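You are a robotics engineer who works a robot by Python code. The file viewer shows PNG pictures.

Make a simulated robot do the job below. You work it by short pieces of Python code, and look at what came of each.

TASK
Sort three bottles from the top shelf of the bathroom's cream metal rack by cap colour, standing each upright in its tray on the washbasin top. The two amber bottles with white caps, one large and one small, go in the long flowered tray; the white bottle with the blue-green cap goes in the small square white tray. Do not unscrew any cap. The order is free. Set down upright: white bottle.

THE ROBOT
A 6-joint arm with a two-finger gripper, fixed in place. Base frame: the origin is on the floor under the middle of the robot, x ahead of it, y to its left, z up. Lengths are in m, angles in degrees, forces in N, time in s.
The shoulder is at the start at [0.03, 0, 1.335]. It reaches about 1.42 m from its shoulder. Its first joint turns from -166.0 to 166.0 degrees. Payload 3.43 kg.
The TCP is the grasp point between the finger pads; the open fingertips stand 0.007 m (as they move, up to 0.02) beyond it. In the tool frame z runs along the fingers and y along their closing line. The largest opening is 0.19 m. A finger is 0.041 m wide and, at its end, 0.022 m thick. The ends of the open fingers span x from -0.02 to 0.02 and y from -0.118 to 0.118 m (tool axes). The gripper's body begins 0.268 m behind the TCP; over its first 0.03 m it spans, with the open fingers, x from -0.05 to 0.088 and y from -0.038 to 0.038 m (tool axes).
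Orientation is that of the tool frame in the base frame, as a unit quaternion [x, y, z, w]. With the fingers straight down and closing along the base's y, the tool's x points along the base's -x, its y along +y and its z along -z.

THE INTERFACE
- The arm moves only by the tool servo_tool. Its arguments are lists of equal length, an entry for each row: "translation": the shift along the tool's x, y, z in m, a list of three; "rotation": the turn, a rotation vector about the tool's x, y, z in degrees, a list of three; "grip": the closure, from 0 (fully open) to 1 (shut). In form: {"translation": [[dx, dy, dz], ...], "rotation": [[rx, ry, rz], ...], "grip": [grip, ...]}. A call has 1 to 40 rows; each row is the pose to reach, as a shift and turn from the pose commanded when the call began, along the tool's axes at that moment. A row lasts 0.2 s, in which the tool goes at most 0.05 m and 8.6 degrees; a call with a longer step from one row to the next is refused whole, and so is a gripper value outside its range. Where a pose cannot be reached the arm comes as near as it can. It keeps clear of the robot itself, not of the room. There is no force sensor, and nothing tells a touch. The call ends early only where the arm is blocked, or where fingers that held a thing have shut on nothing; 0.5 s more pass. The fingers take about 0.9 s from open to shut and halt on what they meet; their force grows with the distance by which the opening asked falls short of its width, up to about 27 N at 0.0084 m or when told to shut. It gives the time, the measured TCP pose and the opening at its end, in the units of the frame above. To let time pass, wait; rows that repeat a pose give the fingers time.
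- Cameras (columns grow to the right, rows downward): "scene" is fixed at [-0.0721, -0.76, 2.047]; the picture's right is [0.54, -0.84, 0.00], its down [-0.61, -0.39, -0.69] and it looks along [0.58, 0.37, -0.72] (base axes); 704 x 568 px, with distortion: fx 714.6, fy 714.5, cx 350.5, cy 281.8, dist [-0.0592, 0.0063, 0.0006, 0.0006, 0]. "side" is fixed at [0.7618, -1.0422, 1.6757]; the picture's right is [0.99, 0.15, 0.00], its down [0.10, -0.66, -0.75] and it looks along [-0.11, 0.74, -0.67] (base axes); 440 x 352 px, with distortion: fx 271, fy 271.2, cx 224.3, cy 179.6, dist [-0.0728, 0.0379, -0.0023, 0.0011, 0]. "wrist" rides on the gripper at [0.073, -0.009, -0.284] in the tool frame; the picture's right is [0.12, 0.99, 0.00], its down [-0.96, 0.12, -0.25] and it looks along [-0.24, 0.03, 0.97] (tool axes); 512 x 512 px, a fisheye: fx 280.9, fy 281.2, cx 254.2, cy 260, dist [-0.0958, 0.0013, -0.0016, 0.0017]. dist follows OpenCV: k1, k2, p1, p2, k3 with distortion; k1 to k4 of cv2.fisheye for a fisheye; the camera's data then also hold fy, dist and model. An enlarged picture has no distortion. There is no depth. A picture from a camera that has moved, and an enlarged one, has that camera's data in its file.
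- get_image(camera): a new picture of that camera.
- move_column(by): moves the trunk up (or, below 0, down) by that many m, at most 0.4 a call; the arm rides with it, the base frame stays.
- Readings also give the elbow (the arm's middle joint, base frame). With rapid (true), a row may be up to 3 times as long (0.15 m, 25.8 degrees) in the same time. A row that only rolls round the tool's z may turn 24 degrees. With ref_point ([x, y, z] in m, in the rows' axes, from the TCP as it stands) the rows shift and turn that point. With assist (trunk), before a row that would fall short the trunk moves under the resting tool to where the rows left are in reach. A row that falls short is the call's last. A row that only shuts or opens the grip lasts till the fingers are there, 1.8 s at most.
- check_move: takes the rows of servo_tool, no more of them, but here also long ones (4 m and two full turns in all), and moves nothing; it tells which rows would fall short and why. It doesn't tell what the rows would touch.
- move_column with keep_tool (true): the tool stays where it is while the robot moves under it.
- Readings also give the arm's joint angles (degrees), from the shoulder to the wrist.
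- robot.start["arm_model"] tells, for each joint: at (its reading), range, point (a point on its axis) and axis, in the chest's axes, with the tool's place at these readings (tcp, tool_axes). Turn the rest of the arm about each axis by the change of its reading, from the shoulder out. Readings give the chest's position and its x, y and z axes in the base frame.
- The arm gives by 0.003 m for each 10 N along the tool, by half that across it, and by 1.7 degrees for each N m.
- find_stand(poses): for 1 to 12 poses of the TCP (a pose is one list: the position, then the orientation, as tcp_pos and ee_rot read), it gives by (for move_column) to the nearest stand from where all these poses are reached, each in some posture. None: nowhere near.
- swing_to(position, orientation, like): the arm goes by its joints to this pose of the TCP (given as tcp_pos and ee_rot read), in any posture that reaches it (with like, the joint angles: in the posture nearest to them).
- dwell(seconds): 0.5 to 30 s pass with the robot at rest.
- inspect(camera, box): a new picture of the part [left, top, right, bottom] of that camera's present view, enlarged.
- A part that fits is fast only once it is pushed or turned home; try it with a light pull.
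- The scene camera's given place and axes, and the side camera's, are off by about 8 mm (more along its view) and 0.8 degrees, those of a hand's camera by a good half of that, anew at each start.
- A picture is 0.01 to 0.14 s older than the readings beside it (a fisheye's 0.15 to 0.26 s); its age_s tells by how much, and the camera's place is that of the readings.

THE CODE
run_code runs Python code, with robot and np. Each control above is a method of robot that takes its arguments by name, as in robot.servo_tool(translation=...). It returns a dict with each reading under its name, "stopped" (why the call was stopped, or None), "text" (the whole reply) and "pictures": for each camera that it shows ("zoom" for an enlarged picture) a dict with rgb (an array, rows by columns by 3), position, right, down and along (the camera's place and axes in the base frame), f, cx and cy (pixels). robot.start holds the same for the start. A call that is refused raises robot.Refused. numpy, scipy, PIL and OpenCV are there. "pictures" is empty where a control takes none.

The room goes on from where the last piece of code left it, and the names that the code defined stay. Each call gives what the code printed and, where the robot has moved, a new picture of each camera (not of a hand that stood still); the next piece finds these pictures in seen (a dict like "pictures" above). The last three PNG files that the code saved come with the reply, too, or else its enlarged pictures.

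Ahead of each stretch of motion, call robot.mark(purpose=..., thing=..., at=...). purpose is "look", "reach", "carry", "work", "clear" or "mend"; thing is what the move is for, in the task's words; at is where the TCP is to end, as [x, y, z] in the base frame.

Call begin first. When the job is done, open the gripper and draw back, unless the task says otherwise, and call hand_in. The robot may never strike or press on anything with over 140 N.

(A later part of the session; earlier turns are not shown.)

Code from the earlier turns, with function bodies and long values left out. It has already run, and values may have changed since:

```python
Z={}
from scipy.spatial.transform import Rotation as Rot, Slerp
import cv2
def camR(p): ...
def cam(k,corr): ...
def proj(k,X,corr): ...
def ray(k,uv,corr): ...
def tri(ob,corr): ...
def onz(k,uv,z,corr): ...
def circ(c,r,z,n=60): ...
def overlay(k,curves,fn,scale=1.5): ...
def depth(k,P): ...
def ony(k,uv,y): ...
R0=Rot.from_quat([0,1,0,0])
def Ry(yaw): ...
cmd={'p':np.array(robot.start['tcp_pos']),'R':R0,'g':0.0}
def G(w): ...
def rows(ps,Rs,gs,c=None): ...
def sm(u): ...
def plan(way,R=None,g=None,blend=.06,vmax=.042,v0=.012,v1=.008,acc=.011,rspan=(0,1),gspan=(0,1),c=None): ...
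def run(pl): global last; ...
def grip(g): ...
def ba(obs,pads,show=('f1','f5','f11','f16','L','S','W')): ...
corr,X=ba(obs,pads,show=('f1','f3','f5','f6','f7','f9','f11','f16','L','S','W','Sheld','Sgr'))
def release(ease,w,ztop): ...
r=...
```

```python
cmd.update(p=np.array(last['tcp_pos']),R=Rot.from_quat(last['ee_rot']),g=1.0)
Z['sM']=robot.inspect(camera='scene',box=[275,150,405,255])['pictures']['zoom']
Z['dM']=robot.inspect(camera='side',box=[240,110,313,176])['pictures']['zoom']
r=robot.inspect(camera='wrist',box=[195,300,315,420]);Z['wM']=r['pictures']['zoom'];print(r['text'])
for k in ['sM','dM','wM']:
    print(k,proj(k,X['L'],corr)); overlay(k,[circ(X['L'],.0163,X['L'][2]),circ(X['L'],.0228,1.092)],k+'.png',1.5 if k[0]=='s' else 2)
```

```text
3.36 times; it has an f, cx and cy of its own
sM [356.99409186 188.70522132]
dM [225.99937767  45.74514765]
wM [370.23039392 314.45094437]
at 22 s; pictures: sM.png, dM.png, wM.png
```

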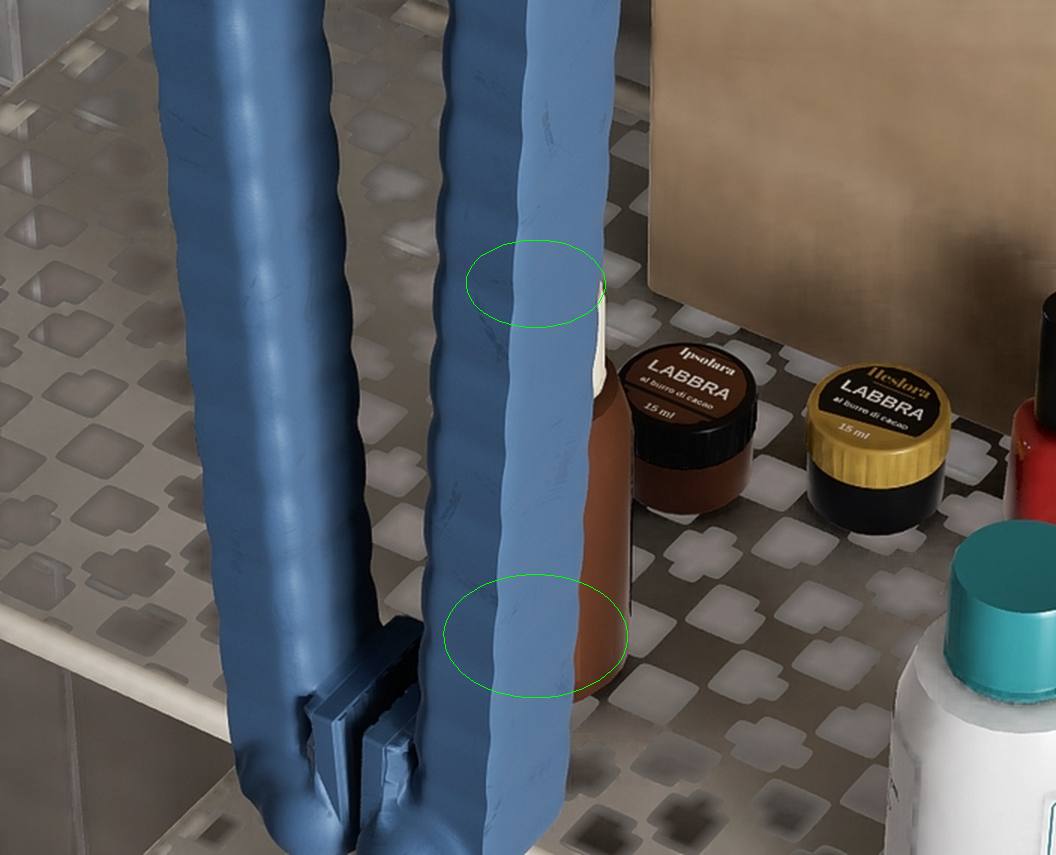

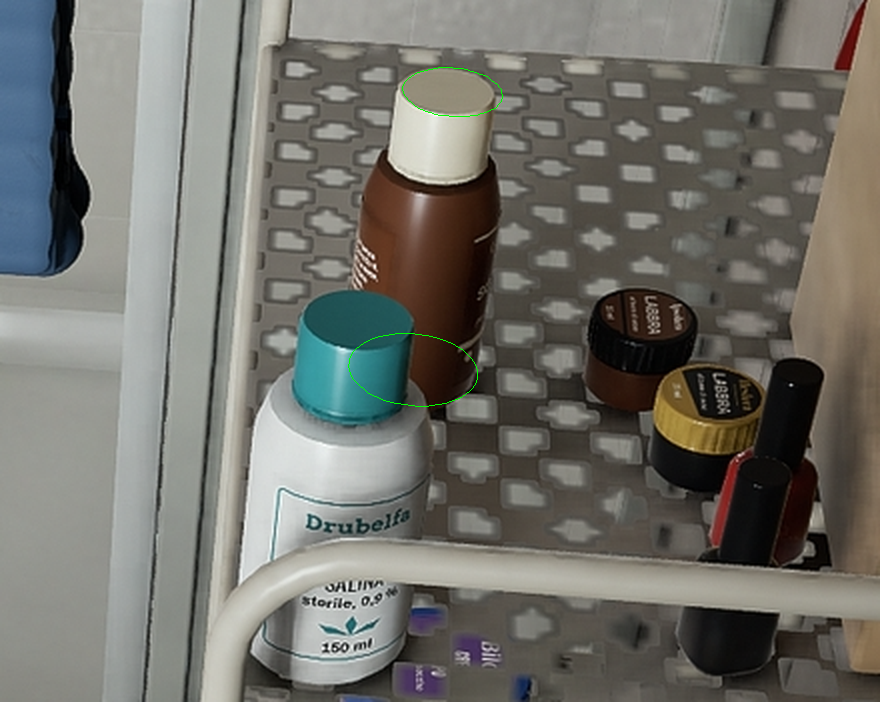

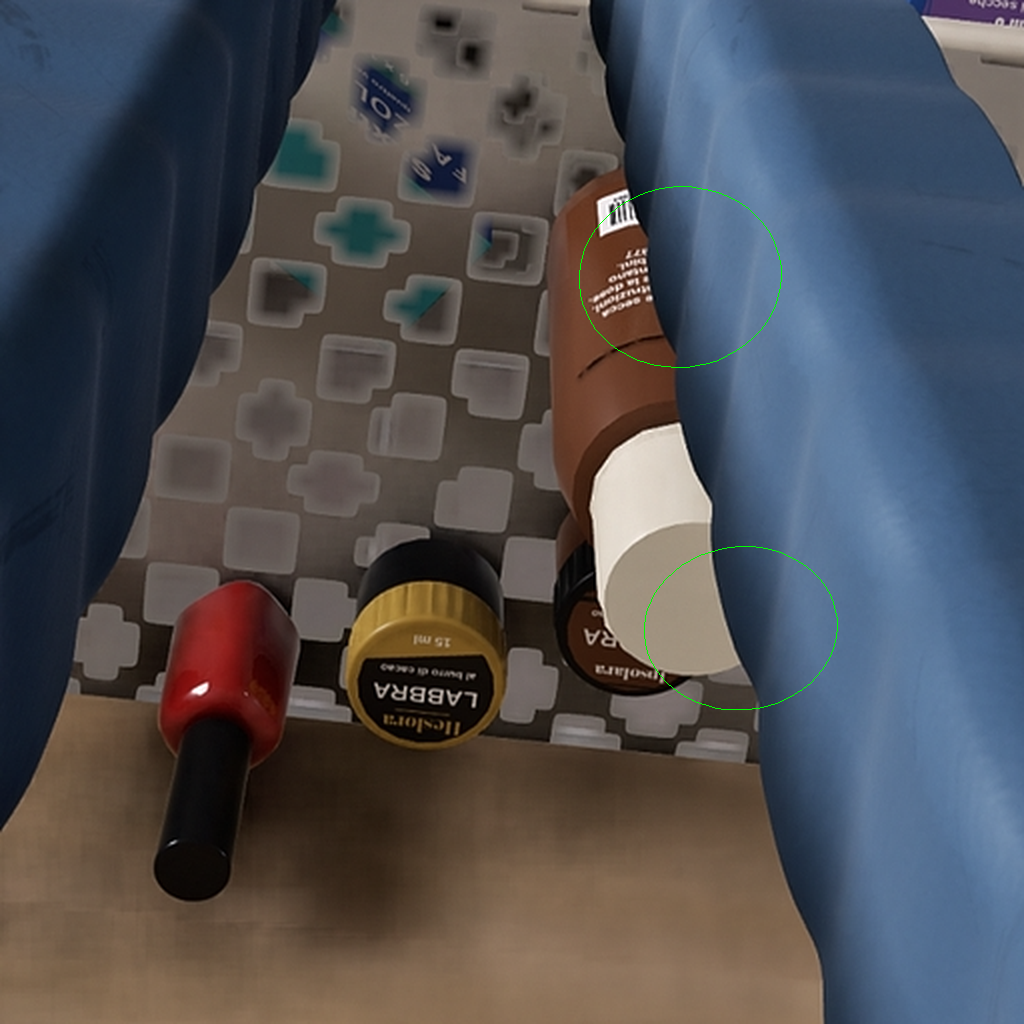

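```python
print(onz('dM',(223.5,45.5),X['L'][2],corr))
robot.mark(purpose='mend',thing='large amber bottle',at=[0.821,-0.176,1.128])
r=run(plan([[.70,-.176,1.16],[.755,-.176,1.135]],R=R0,g=G(.085),blend=.04,vmax=.03,v1=.02,gspan=(0,.05)))
Z['wM2']=robot.inspect(camera='wrist',box=[180,220,330,370])['pictures']['zoom']
print(proj('wM2',X['L'],corr))
```

```text
[ 0.82110347 -0.17583052  1.20233241]
6 rows | time: 23.5 | tcp_pos: [0.7554, -0.1742, 1.1343] | ee_rot: [0.0, 1.0, -0.001, -0.001] | width: 0.0845 | joint angles: [13.5, 36.0, 0.0, 90.2, 0.0, 53.8, -13.6] | elbow: [0.3895, -0.0845, 1.7708] | joints allow a turn about the tool's z of: [180.0, -150.0] | trunk travel left (down, up): [-0.312, 0.128] | chest position: [0.0009, 0.0003, 1.3325] | chest axes: [[1.0, 0.0, -0.0009], [0.0, 1.0, 0.0001], [0.0009, -0.0001, 1.0]] | stopped None | err [ 0.0004  0.0018 -0.0007] [-0.11  0.11 -0.  ]
[206.5502831  440.22471646]
at 23 s; pictures: scene, wrist, side, 059_zoom.png
```

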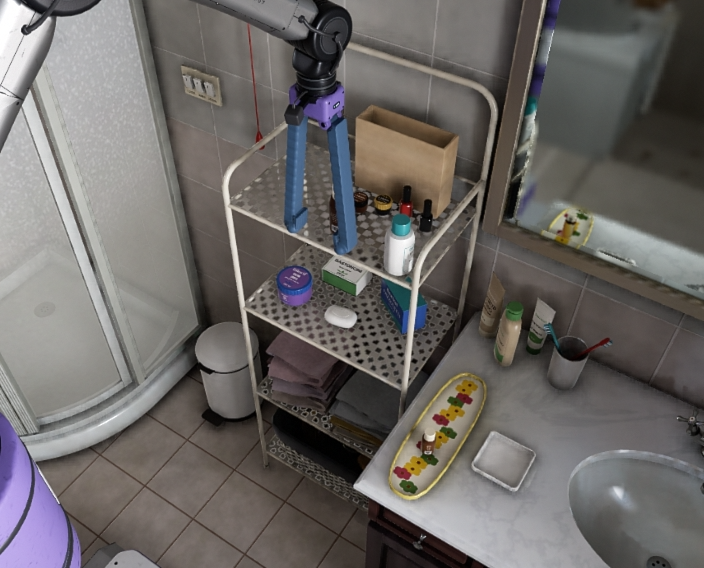

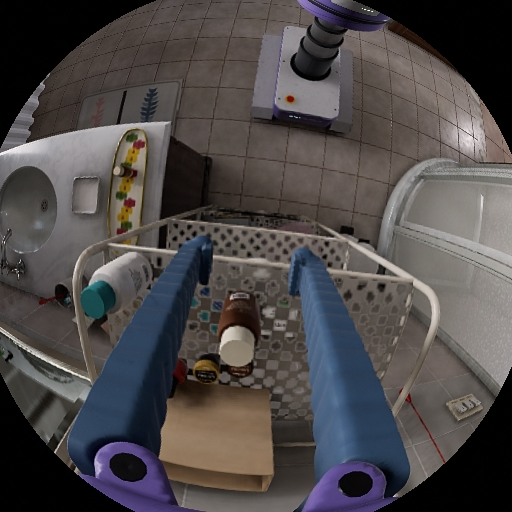

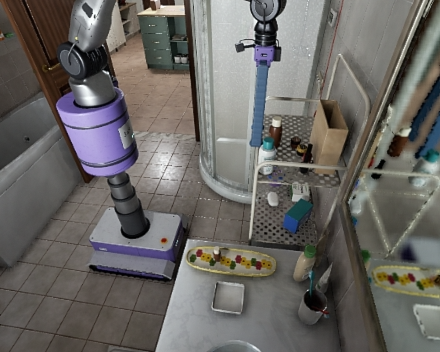

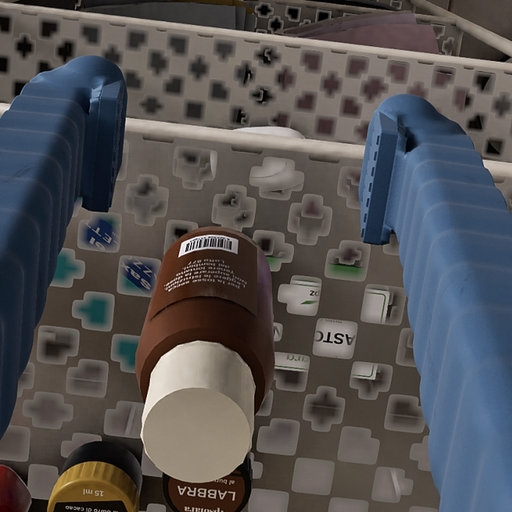

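```python
r=run(plan([[.8215,-.1772,1.129]],vmax=.022))
if not r['stopped']:
    r=grip(1.0);zL=r['tcp_pos'][2]
    Z['sG6']=robot.inspect(camera='scene',box=[275,150,405,255])['pictures']['zoom']
    robot.mark(purpose='carry',thing='large amber bottle',at=[0.74,-0.499,0.823])
    r=run(plan([cmd['p']+[0,0,.02]],vmax=.008,v0=.006,acc=.004))
Z['sG7']=robot.inspect(camera='scene',box=[275,150,405,255])['pictures']['zoom']
Z['wG7']=robot.inspect(camera='wrist',box=[180,200,330,350])['pictures']['zoom']
```

```text
5 rows | time: 24.8 | tcp_pos: [0.8228, -0.1759, 1.129] | ee_rot: [0.0, 1.0, 0.001, -0.002] | width: 0.0845 | joint angles: [12.6, 42.4, 0.0, 78.0, 0.0, 59.7, -12.5] | elbow: [0.439, -0.0897, 1.725] | joints allow a turn about the tool's z of: [180.0, -160.0] | trunk travel left (down, up): [-0.312, 0.128] | chest position: [0.0012, 0.0003, 1.3325] | chest axes: [[1.0, 0.0, -0.0012], [0.0, 1.0, 0.0001], [0.0012, -0.0001, 1.0]] | stopped None | err [0.0013 0.0013 0.    ] [ 0.11  0.23 -0.  ]
1 rows | time: 25.9 | tcp_pos: [0.8224, -0.1758, 1.1294] | ee_rot: [0.0, 1.0, 0.001, -0.002] | width: 0.0448 | joint angles: [12.6, 42.4, 0.0, 78.0, 0.0, 59.8, -12.6] | elbow: [0.439, -0.0897, 1.725] | joints allow a turn about the tool's z of: [180.0, -160.0] | trunk travel left (down, up): [-0.312, 0.128] | chest position: [0.001, 0.0003, 1.3325] | chest axes: [[1.0, 0.0, -0.001], [0.0, 1.0, 0.0], [0.001, 0.0, 1.0]] | stopped None | err [0.0009 0.0014 0.0004] [ 0.11  0.23 -0.  ]
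4 rows | time: 27.1 | tcp_pos: [0.8214, -0.1762, 1.1491] | ee_rot: [0.0, 1.0, 0.001, -0.003] | width: 0.0448 | joint angles: [12.6, 41.6, 0.0, 76.9, 0.0, 61.8, -12.6] | elbow: [0.4285, -0.09, 1.7318] | joints allow a turn about the tool's z of: [180.0, -160.0] | trunk travel left (down, up): [-0.312, 0.128] | chest position: [0.0009, 0.0003, 1.3325] | chest axes: [[1.0, 0.0, -0.0009], [0.0, 1.0, 0.0], [0.0009, 0.0, 1.0]] | stopped None | err [-0.0001  0.001   0.0001] [ 0.11  0.34 -0.  ]
at 27 s; pictures: scene, wrist, side, 063_zoom.png, 065_zoom.png, 066_zoom.png
```

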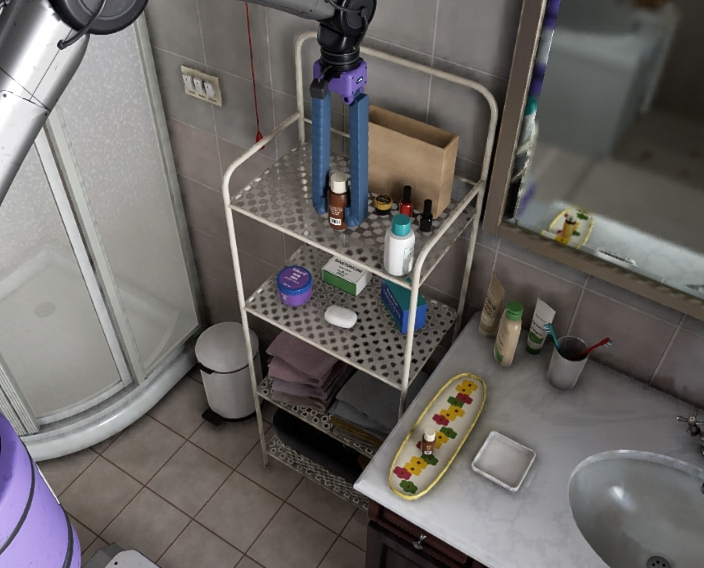

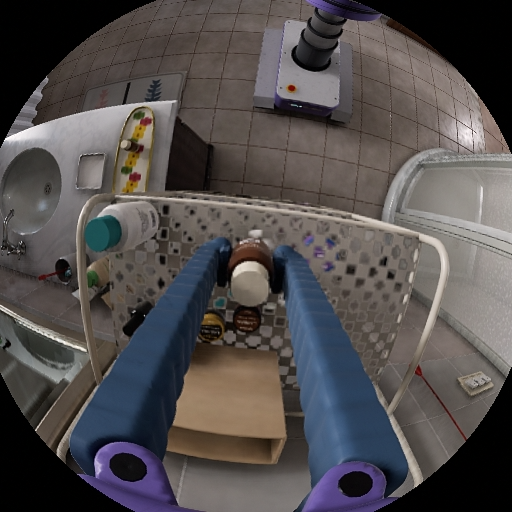

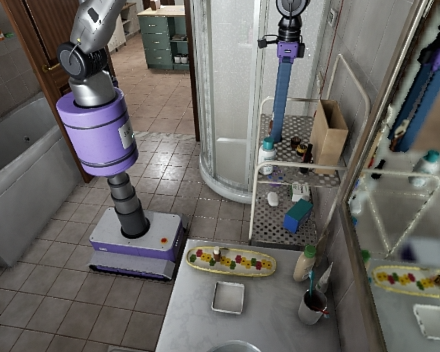

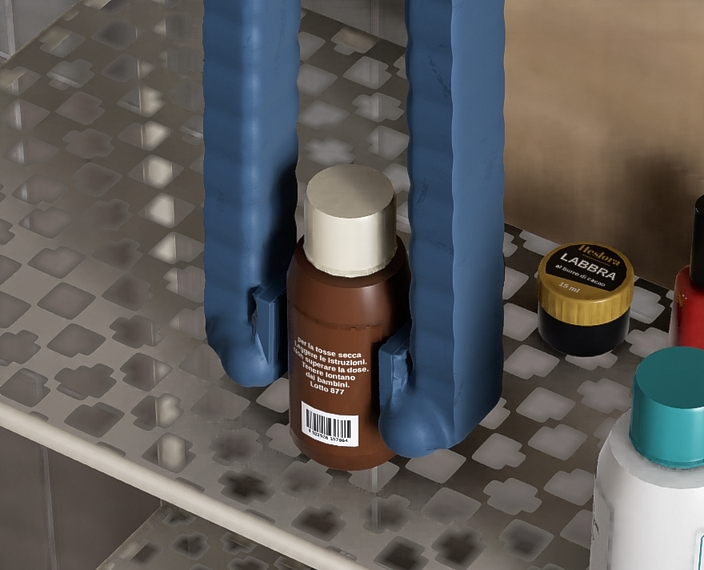

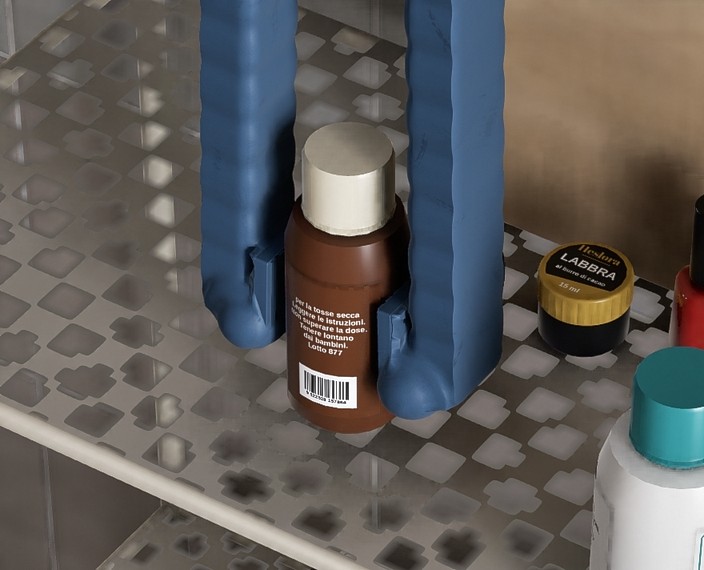

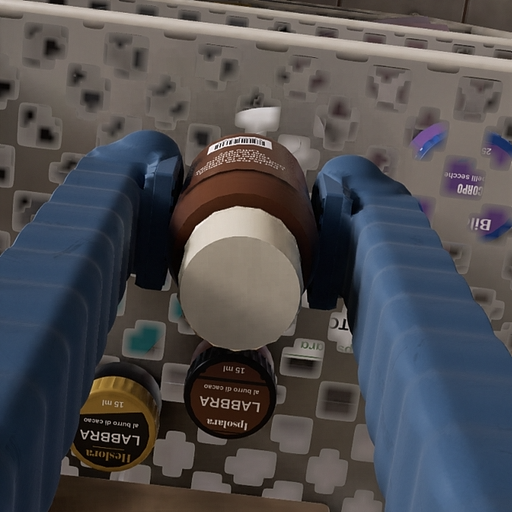

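```python
robot.mark(purpose='carry',thing='large amber bottle',at=[0.74,-0.499,0.823])
r=run(plan([[.81,-.178,1.18],[.67,-.21,1.18],[.68,-.47,1.06],[.74,-.5,.96],[.74,-.5,.823]],blend=[.03,.08,.08,.06],vmax=.034,acc=.007,v0=.008,v1=.003))
Z['sP4']=robot.inspect(camera='scene',box=[385,360,515,465])['pictures']['zoom']
Z['wP4']=robot.inspect(camera='wrist',box=[180,200,330,350])['pictures']['zoom']
Z['dP4']=robot.inspect(camera='side',box=[200,220,275,280])['pictures']['zoom']
```

```text
26 rows | time: 32.4 | tcp_pos: [0.7397, -0.499, 0.8242] | ee_rot: [0.0, 1.0, 0.001, -0.001] | width: 0.0448 | joint angles: [35.2, 66.2, 0.0, 70.6, 0.1, 43.2, -35.3] | elbow: [0.4701, -0.3123, 1.5239] | joints allow a turn about the tool's z of: [200.0, -130.0] | trunk travel left (down, up): [-0.312, 0.128] | chest position: [0.0009, 0.0003, 1.3326] | chest axes: [[1.0, 0.0, -0.0009], [0.0, 1.0, 0.0], [0.0009, 0.0, 1.0]] | stopped None | err [-0.0003  0.001   0.0012] [ 0.11  0.11 -0.  ]
at 32 s; pictures: scene, wrist, side, 069_zoom.png, 070_zoom.png, 071_zoom.png
```

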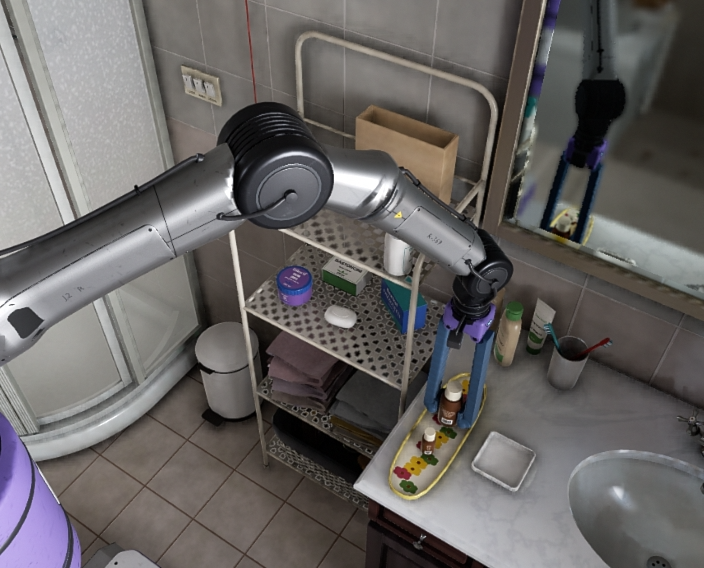

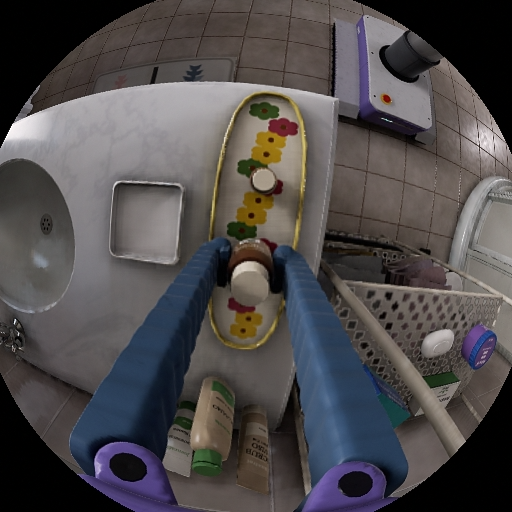

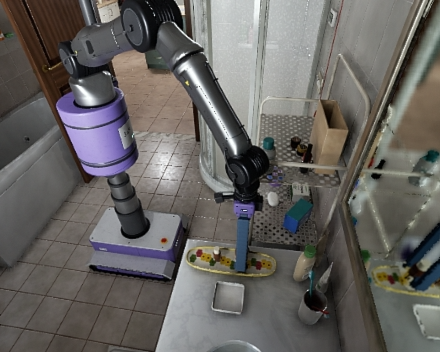

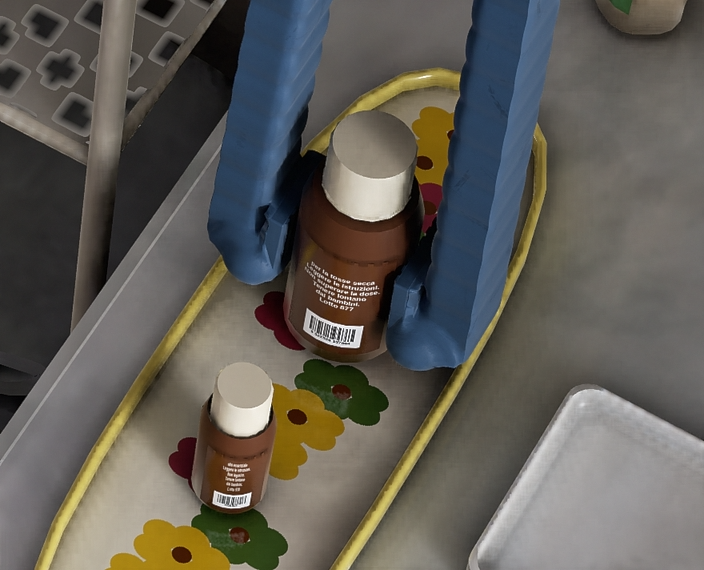

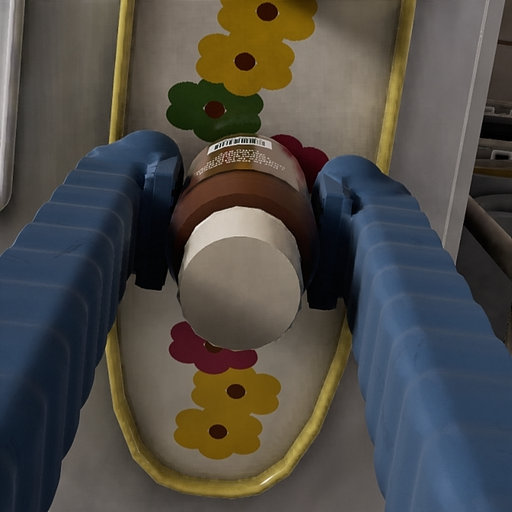

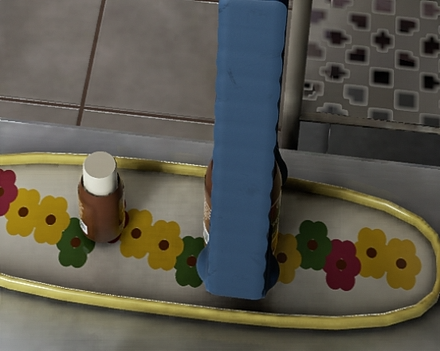

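```python
Z['wQ']=robot.inspect(camera='wrist',box=[95,165,205,275])['pictures']['zoom']
Z['sQ']=robot.inspect(camera='scene',box=[445,413,563,508])['pictures']['zoom']
Z['dQ']=robot.inspect(camera='side',box=[192,268,265,327])['pictures']['zoom']
```

```text
at 32 s; pictures: 073_zoom.png, 074_zoom.png, 075_zoom.png
```

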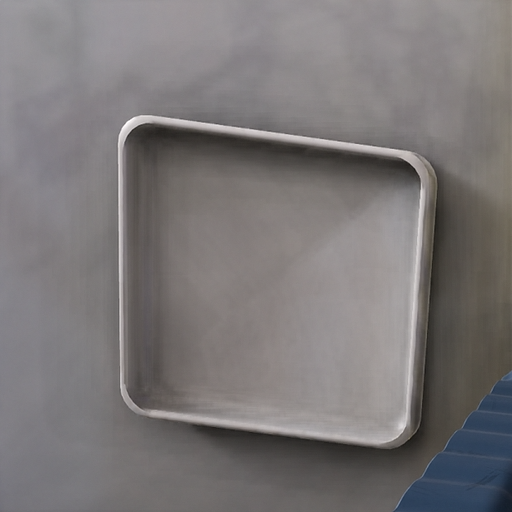

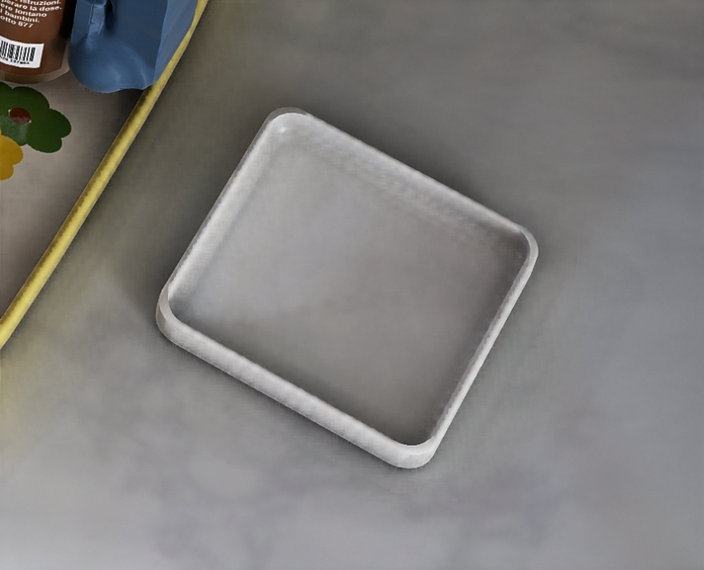

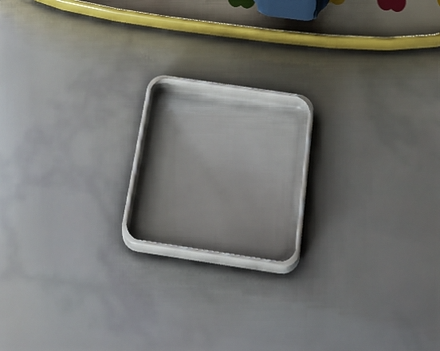

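```python
Q=[]
for ob in [{'sQ':(286,111),'dQ':(308,100),'wQ':(403,440)},{'sQ':(533,242),'dQ':(293,262),'wQ':(130,405)},{'sQ':(420,449),'dQ':(127,235),'wQ':(129,125)},{'sQ':(164,304),'dQ':(155,79),'wQ':(421,163)}]:
    P=tri(ob,corr);Q.append(P);print('sq',P,[(proj(k,P,corr)-uv).round(1) for k,uv in ob.items()])
Qc=np.mean(Q,0);print(Qc)
def sq(h,z): return np.array([[Qc[0]+a*h,Qc[1]+b*h,z] for a,b in [(1,1),(1,-1),(-1,-1),(-1,1),(1,1)]])
for k in ['sQ','dQ','wQ']: overlay(k,[sq(.052,Qc[2]),sq(.051,Qc[2]-.012)],k+'.png',1.5 if k[0]=='s' else 2)
# counter height by marble texture sweep
xs,ys=np.meshgrid(np.arange(.60,.645,.0005),np.arange(-.70,-.59,.0005))
for z in np.arange(.760,.786,.002):
    P=np.stack([xs,ys,np.full_like(xs,z)],-1);I=[]
    for k in ['sQ','wQ','dQ']:
        uv=proj(k,P,corr).astype(np.float32);g=cv2.remap(Z[k]['rgb'].mean(2).astype(np.float32),uv[...,0],uv[...,1],cv2.INTER_LINEAR,borderMode=cv2.BORDER_REPLICATE)
        g=cv2.GaussianBlur(g,(0,0),2)-cv2.GaussianBlur(g,(0,0),8);I.append(g[8:-8,8:-8].ravel())
    c=np.corrcoef(I);print(round(z,3),c[0,1].round(2),c[0,2].round(2),c[1,2].round(2))
```

```text
sq [ 0.75649488 -0.59226479  0.78795107] [array([-2.1, -2.3]), array([0.7, 1. ]), array([-1.4, -2.3])]
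sq [ 0.75557589 -0.68574867  0.78741081] [array([ 1.1, -0.9]), array([0.1, 0. ]), array([ 0.9, -1.3])]
sq [ 0.66256596 -0.68396355  0.78811725] [array([-0.5,  0.1]), array([0.9, 0.1]), array([-0.8, -1.5])]
sq [ 0.66380098 -0.59058293  0.78864739] [array([-0.9,  2. ]), array([ 1. , -0.9]), array([-1.8, -0.1])]
[ 0.70960942 -0.63813999  0.78803163]
0.76 -0.04 -0.25 -0.07
0.762 0.01 -0.27 -0.15
0.764 0.05 -0.22 -0.18
0.766 0.1 -0.12 -0.12
0.768 0.22 0.03 0.06
0.77 0.43 0.27 0.33
0.772 0.65 0.58 0.59
0.774 0.69 0.83 0.65
0.776 0.52 0.84 0.49
0.778 0.26 0.63 0.21
0.78 0.07 0.34 -0.01
0.782 -0.01 0.11 -0.1
0.784 -0.05 -0.05 -0.1
0.786 -0.11 -0.14 -0.05
at 32 s; pictures: sQ.png, dQ.png, wQ.png
```

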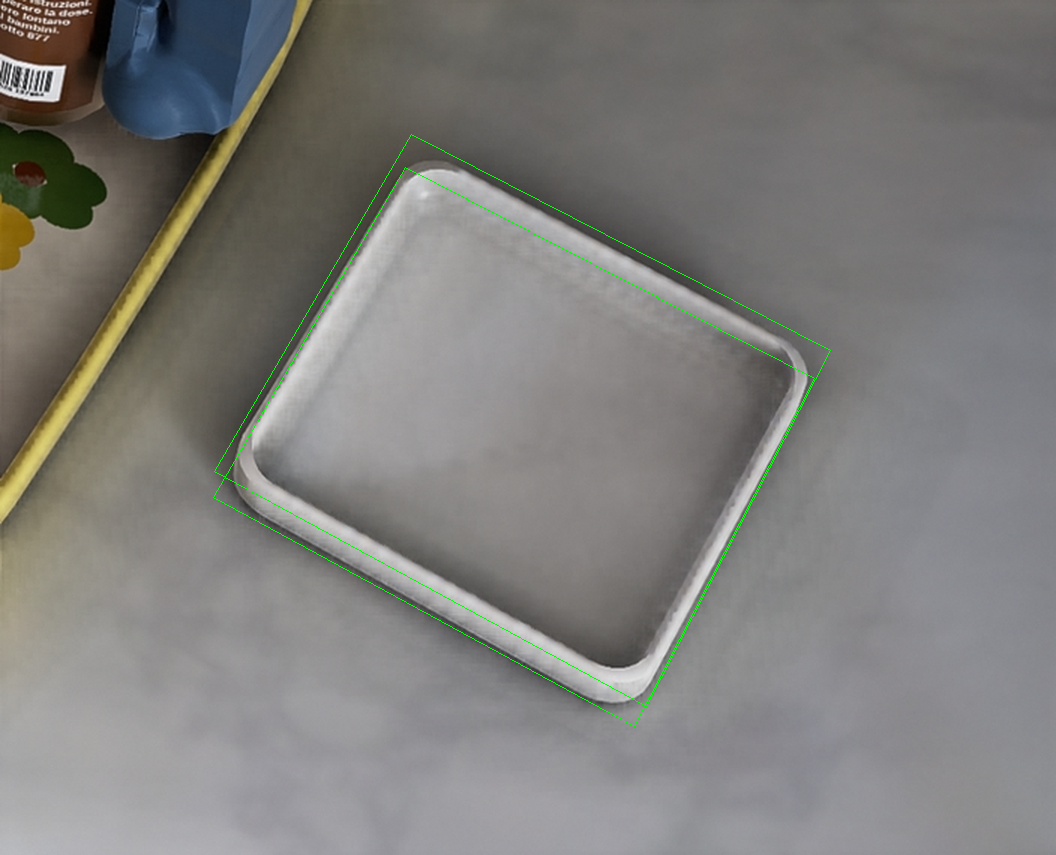

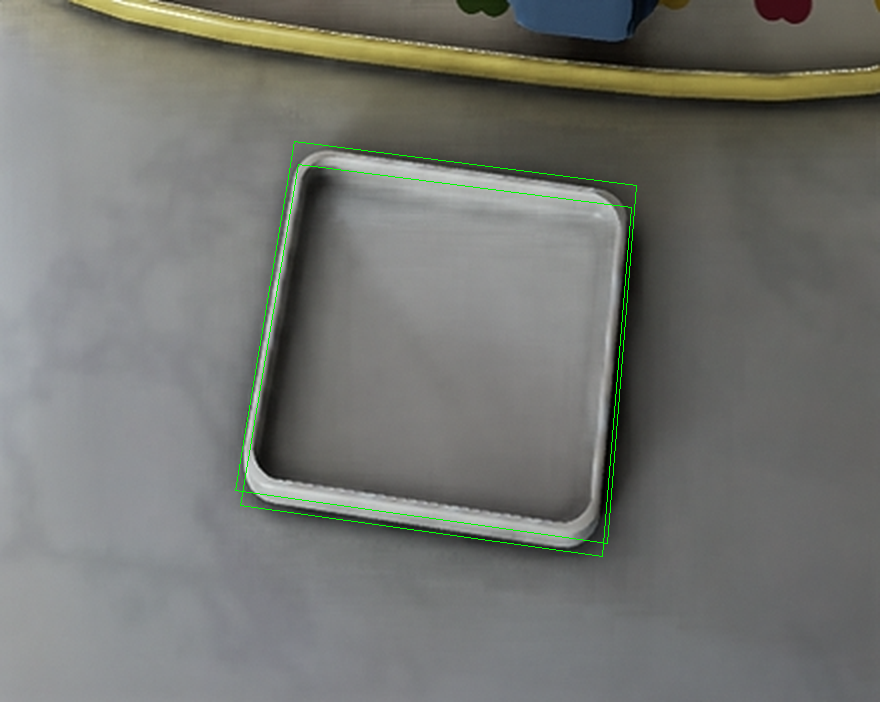

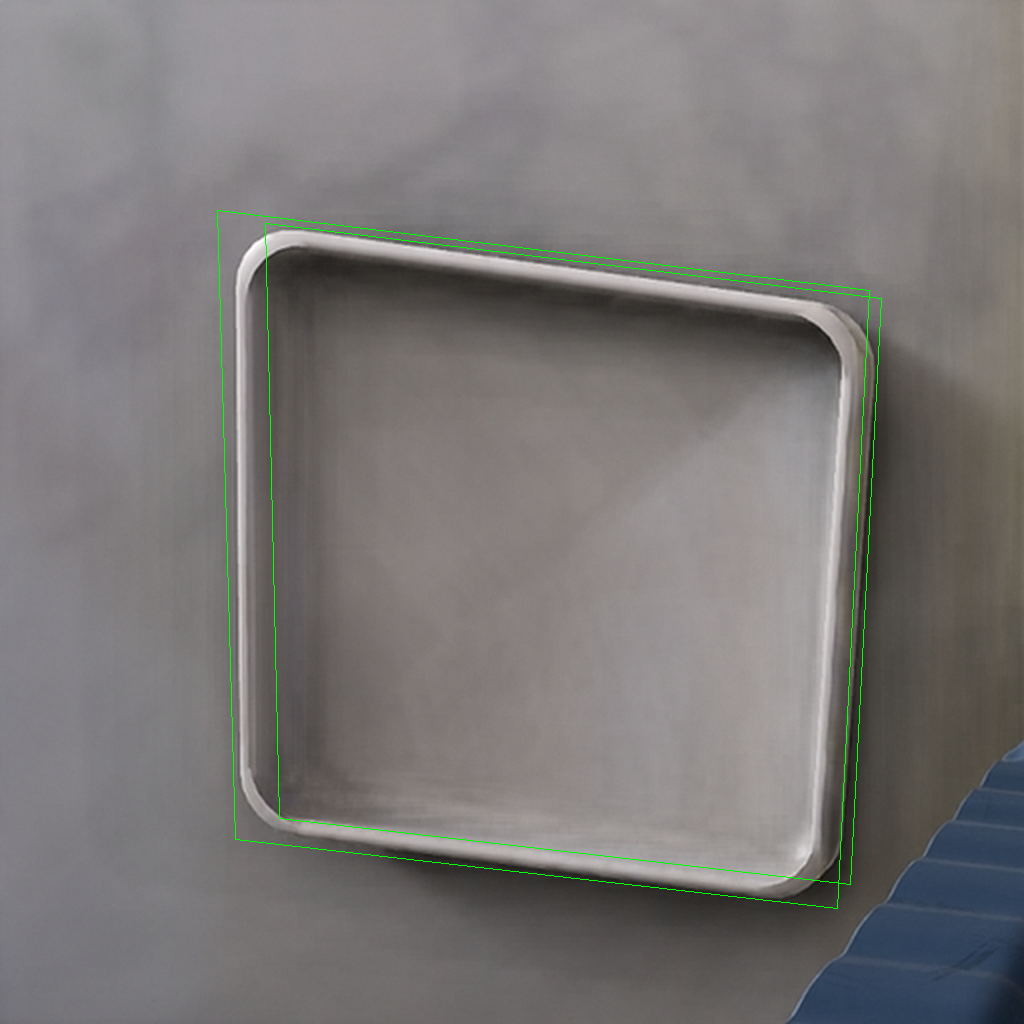

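```python
robot.mark(purpose='clear',thing='large amber bottle',at=[0.74,-0.5,0.94])
r=release(0,.076,.94)
if not r['stopped']:
    robot.mark(purpose='reach',thing='white bottle',at=[0.793,-0.325,1.132])
    r=run(plan([[.735,-.5,1.295],[.793,-.3255,1.295],[.793,-.3255,1.245]],R=Ry(-90),g=G(.095),blend=[.1,.045],v0=.03,rspan=(.05,.88),gspan=(.3,.6)))
Z['sG8']=robot.inspect(camera='scene',box=[335,170,465,285])['pictures']['zoom']
Z['wG8']=robot.inspect(camera='wrist',box=[180,190,330,340])['pictures']['zoom']
Z['dG8']=robot.inspect(camera='side',box=[232,110,315,180])['pictures']['zoom']
print(proj('wG8',X['W'],corr))
```

```text
6 rows | time: 34.3 | tcp_pos: [0.7396, -0.4994, 0.9406] | ee_rot: [0.0, 1.0, 0.0, -0.001] | width: 0.0761 | joint angles: [35.2, 57.9, 0.0, 71.9, 0.0, 50.1, -35.2] | elbow: [0.4422, -0.2921, 1.5945] | joints allow a turn about the tool's z of: [200.0, -130.0] | trunk travel left (down, up): [-0.312, 0.128] | chest position: [0.0013, 0.0002, 1.3325] | chest axes: [[1.0, 0.0, -0.0012], [0.0, 1.0, 0.0002], [0.0012, -0.0002, 1.0]] | stopped None | err [-0.0004  0.0006  0.0006] [ 0.    0.11 -0.  ]
19 rows | time: 38.5 | tcp_pos: [0.7935, -0.3254, 1.2455] | ee_rot: [0.706, 0.708, 0.002, 0.001] | width: 0.0948 | joint angles: [23.2, 40.2, 0.0, 66.3, 0.1, 73.3, 66.7] | elbow: [0.3986, -0.1579, 1.7428] | joints allow a turn about the tool's z of: [100.0, -240.0] | trunk travel left (down, up): [-0.312, 0.128] | chest position: [0.0011, 0.0004, 1.3325] | chest axes: [[1.0, 0.0, -0.0011], [0.0, 1.0, 0.0], [0.0011, 0.0, 1.0]] | stopped None | err [0.0005 0.0001 0.0005] [ 0.08 -0.24  0.16]
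[241.37213671 226.99216973]
at 39 s; pictures: scene, wrist, side, 078_zoom.png, 079_zoom.png, 080_zoom.png
```

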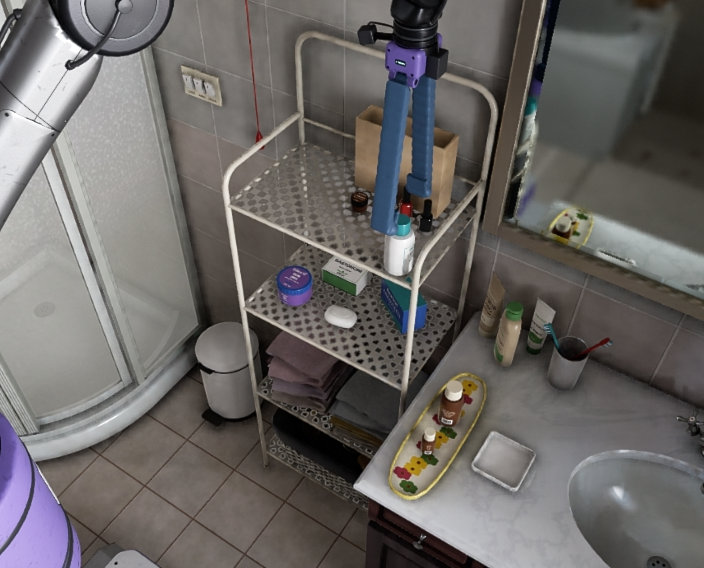

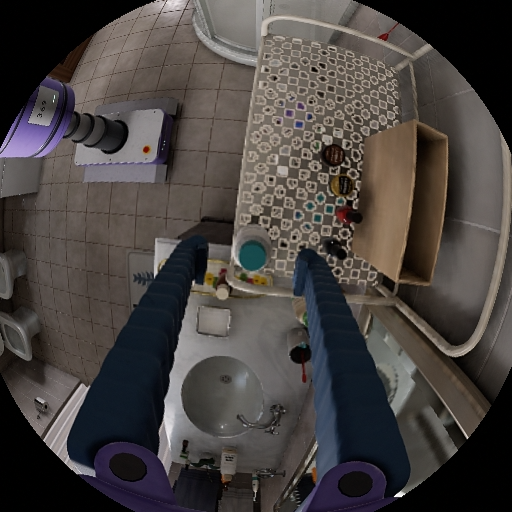

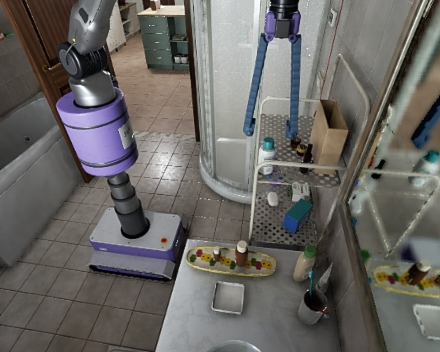

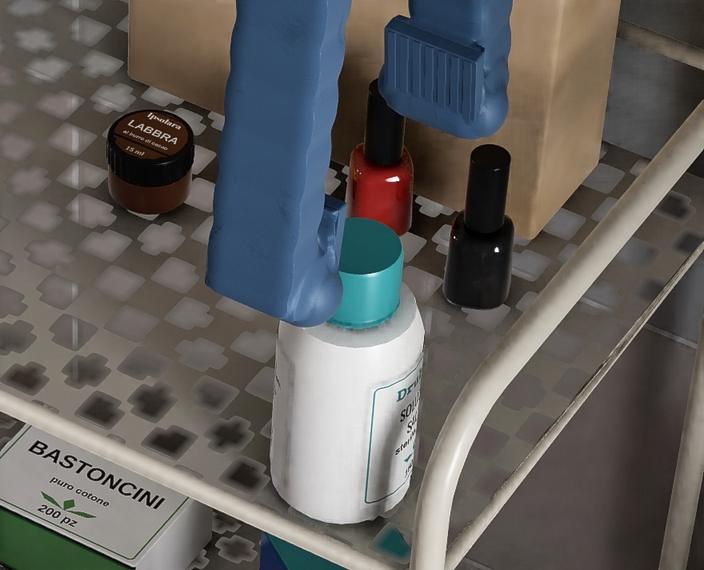

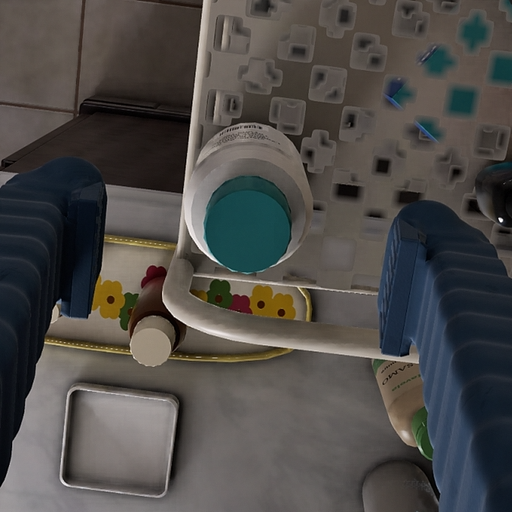

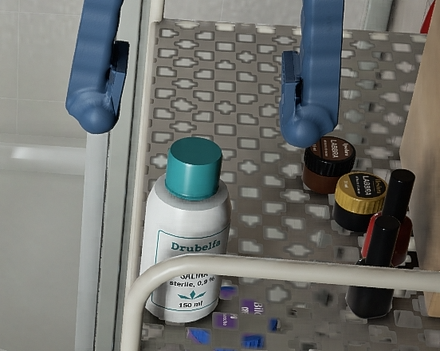

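```python
robot.mark(purpose='reach',thing='white bottle',at=[0.794,-0.3255,1.133])
r=run(plan([[.7933,-.3255,1.133]],vmax=.028))
if not r['stopped'] and np.linalg.norm(np.array(r['tcp_pos'])-cmd['p'])<.004:
    r=grip(1.0);zW=r['tcp_pos'][2]
    Z['dG9']=robot.inspect(camera='side',box=[232,110,315,180])['pictures']['zoom']
    robot.mark(purpose='carry',thing='white bottle',at=[0.71,-0.638,0.826])
    r=run(plan([cmd['p']+[0,0,.02]],vmax=.008,v0=.006,acc=.004))
Z['dG10']=robot.inspect(camera='side',box=[232,110,315,180])['pictures']['zoom']
Z['wG10']=robot.inspect(camera='wrist',box=[180,200,330,350])['pictures']['zoom']
```

```text
7 rows | time: 40.3 | tcp_pos: [0.7928, -0.3248, 1.1336] | ee_rot: [0.706, 0.708, 0.001, -0.001] | width: 0.0948 | joint angles: [23.1, 43.9, 0.0, 74.3, 0.1, 61.8, 66.7] | elbow: [0.4229, -0.1684, 1.7144] | joints allow a turn about the tool's z of: [100.0, -240.0] | trunk travel left (down, up): [-0.312, 0.128] | chest position: [0.0011, 0.0003, 1.3325] | chest axes: [[1.0, 0.0, -0.0011], [0.0, 1.0, 0.0], [0.0011, 0.0, 1.0]] | stopped None | err [-0.0005  0.0007  0.0006] [0.16 0.   0.16]
1 rows | time: 41.5 | tcp_pos: [0.7933, -0.3255, 1.1345] | ee_rot: [0.706, 0.708, 0.001, -0.001] | width: 0.0525 | joint angles: [23.2, 44.0, 0.0, 74.1, 0.1, 61.9, 66.7] | elbow: [0.4249, -0.1676, 1.7148] | joints allow a turn about the tool's z of: [100.0, -240.0] | trunk travel left (down, up): [-0.312, 0.128] | chest position: [0.001, 0.0003, 1.3325] | chest axes: [[1.0, 0.0, -0.0009], [0.0, 1.0, 0.0], [0.0009, 0.0, 1.0]] | stopped None | err [0.     0.     0.0015] [0.16 0.   0.16]
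4 rows | time: 42.6 | tcp_pos: [0.7927, -0.3249, 1.1539] | ee_rot: [0.706, 0.708, 0.001, -0.002] | width: 0.0525 | joint angles: [23.1, 43.1, 0.0, 73.0, 0.1, 64.0, 66.7] | elbow: [0.4202, -0.1637, 1.7195] | joints allow a turn about the tool's z of: [100.0, -240.0] | trunk travel left (down, up): [-0.312, 0.128] | chest position: [0.0012, 0.0001, 1.3325] | chest axes: [[1.0, 0.0, -0.0011], [0.0, 1.0, 0.0002], [0.0011, -0.0002, 1.0]] | stopped None | err [-0.0006  0.0006  0.0009] [0.24 0.08 0.16]
at 43 s; pictures: scene, wrist, side, 084_zoom.png, 086_zoom.png, 087_zoom.png
```

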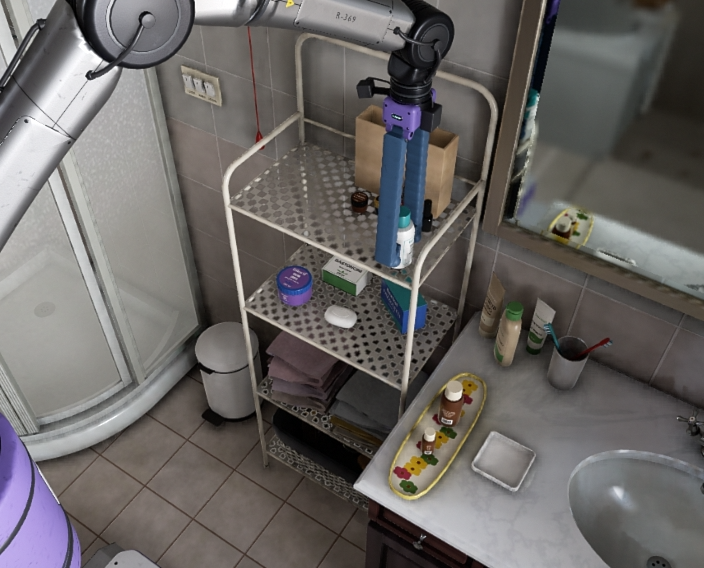

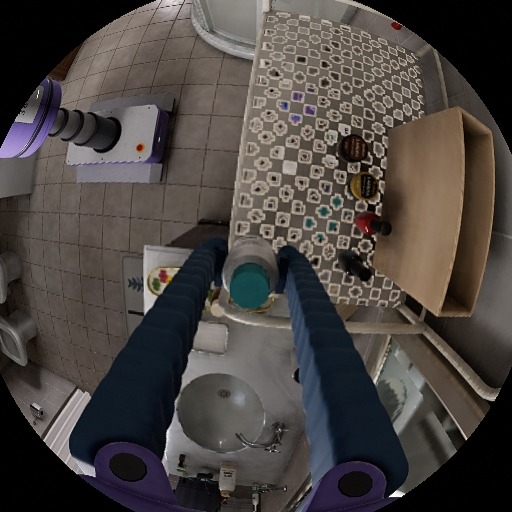

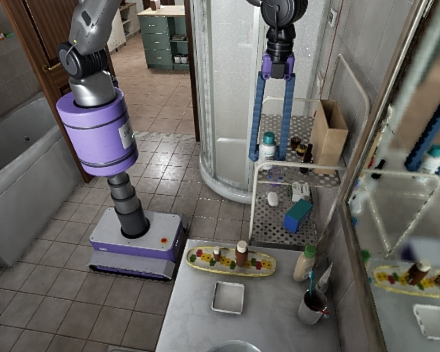

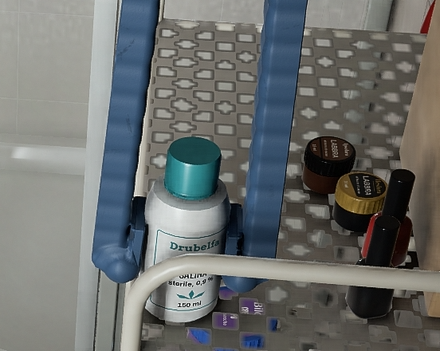

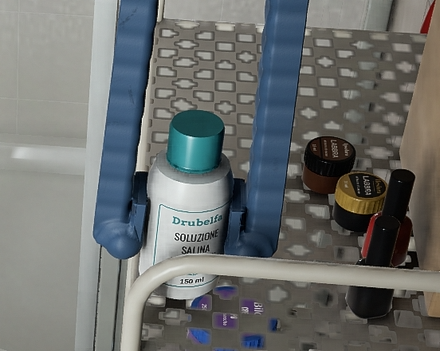

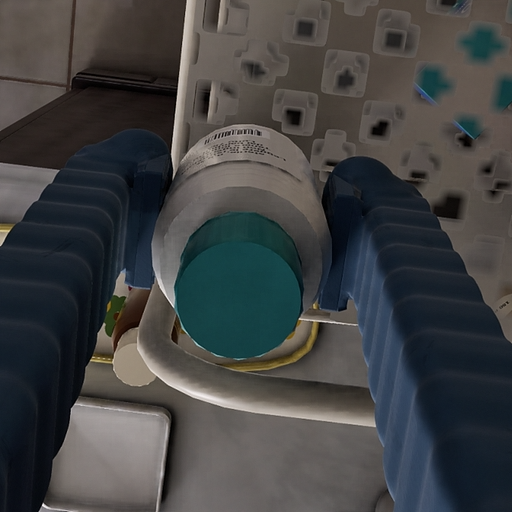

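```python
robot.mark(purpose='carry',thing='white bottle',at=[0.71,-0.638,0.827])
r=run(plan([[.7933,-.3255,1.28],[.755,-.48,1.27],[.71,-.6385,1.08],[.71,-.6385,.826]],blend=[.05,.07,.1],vmax=.034,acc=.007,v0=.008,v1=.003))
Z['sP5']=robot.inspect(camera='scene',box=[440,395,570,500])['pictures']['zoom']
Z['wP5']=robot.inspect(camera='wrist',box=[180,200,330,350])['pictures']['zoom']
Z['dP5']=robot.inspect(camera='side',box=[187,255,270,325])['pictures']['zoom']
```

```text
28 rows | time: 48.5 | tcp_pos: [0.7103, -0.6369, 0.8275] | ee_rot: [0.706, 0.708, 0.001, -0.001] | width: 0.0525 | joint angles: [43.2, 72.8, 0.0, 53.1, 0.0, 54.1, 46.7] | elbow: [0.4351, -0.3837, 1.4606] | joints allow a turn about the tool's z of: [120.0, -220.0] | trunk travel left (down, up): [-0.312, 0.128] | chest position: [0.0007, 0.0005, 1.3326] | chest axes: [[1.0, 0.0, -0.0007], [0.0, 1.0, -0.0001], [0.0007, 0.0001, 1.0]] | stopped None | err [0.0003 0.0016 0.0015] [0.16 0.   0.16]
at 48 s; pictures: scene, wrist, side, 090_zoom.png, 091_zoom.png, 092_zoom.png
```

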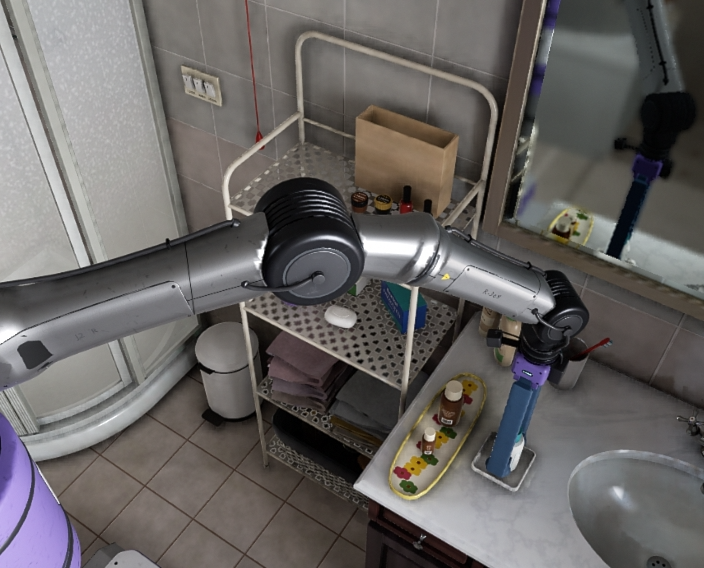

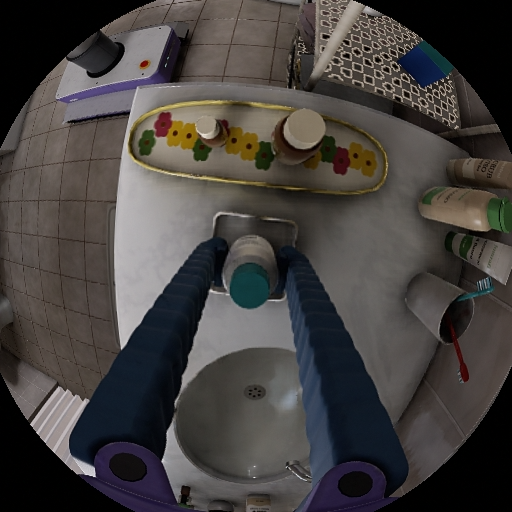

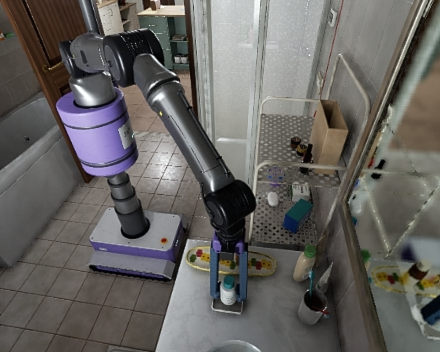

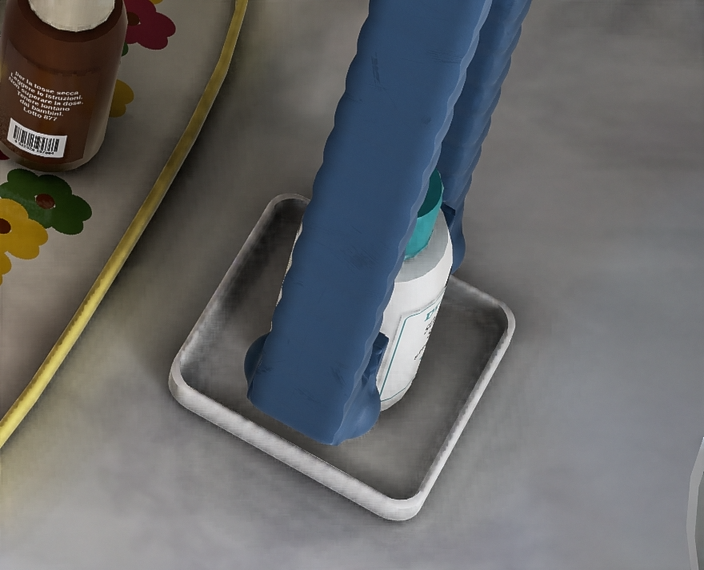

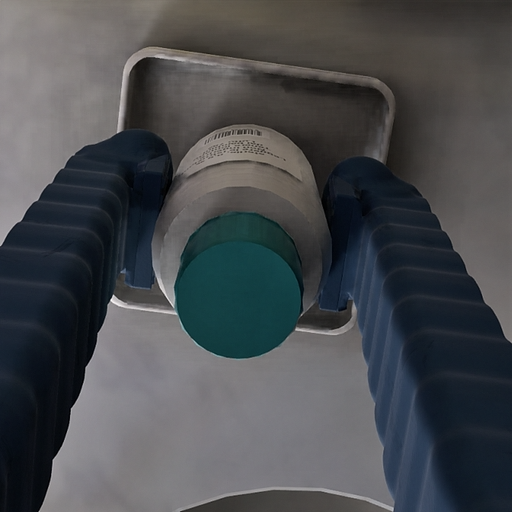

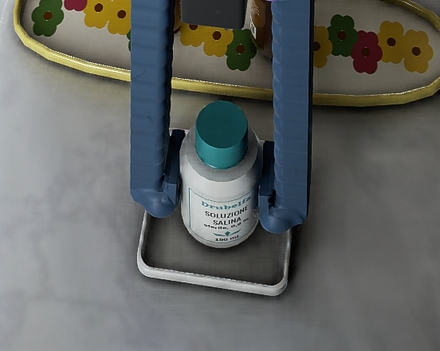

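```python
robot.mark(purpose='clear',thing='white bottle',at=[0.64,-0.61,1.06])
p=cmd['p']+[0,0,-.001];c={'p':p,'R':cmd['R'],'g':G(.095)}
ps,Rs,gs=plan([[p[0],p[1],1.0],[.64,-.61,1.06]],c=c,g=0.0,gspan=(.55,.9),blend=.05)
r=run(([p,p]+list(ps),[cmd['R']]*2+Rs,[1.0,G(.095)]+gs))
Z['dE']=robot.inspect(camera='side',box=[175,225,295,325])['pictures']['zoom']
Z['sE']=robot.inspect(camera='scene',box=[345,355,555,515])['pictures']['zoom']
Z['dE2']=robot.inspect(camera='side',box=[240,90,340,190])['pictures']['zoom']
```

```text
13 rows | time: 51.9 | tcp_pos: [0.6389, -0.6097, 1.0589] | ee_rot: [0.707, 0.708, 0.002, 0.001] | width: 0.1899 | joint angles: [45.2, 50.7, 0.0, 70.6, 0.4, 58.5, 44.4] | elbow: [0.3621, -0.334, 1.6612] | joints allow a turn about the tool's z of: [120.0, -210.0] | trunk travel left (down, up): [-0.312, 0.128] | chest position: [0.0008, 0.0003, 1.3325] | chest axes: [[1.0, 0.0, -0.0008], [0.0, 1.0, 0.0001], [0.0008, -0.0001, 1.0]] | stopped None | err [-0.0011  0.0003 -0.0011] [ 0.08 -0.24  0.08]
at 52 s; pictures: scene, wrist, side, 095_zoom.png, 096_zoom.png, 097_zoom.png
```

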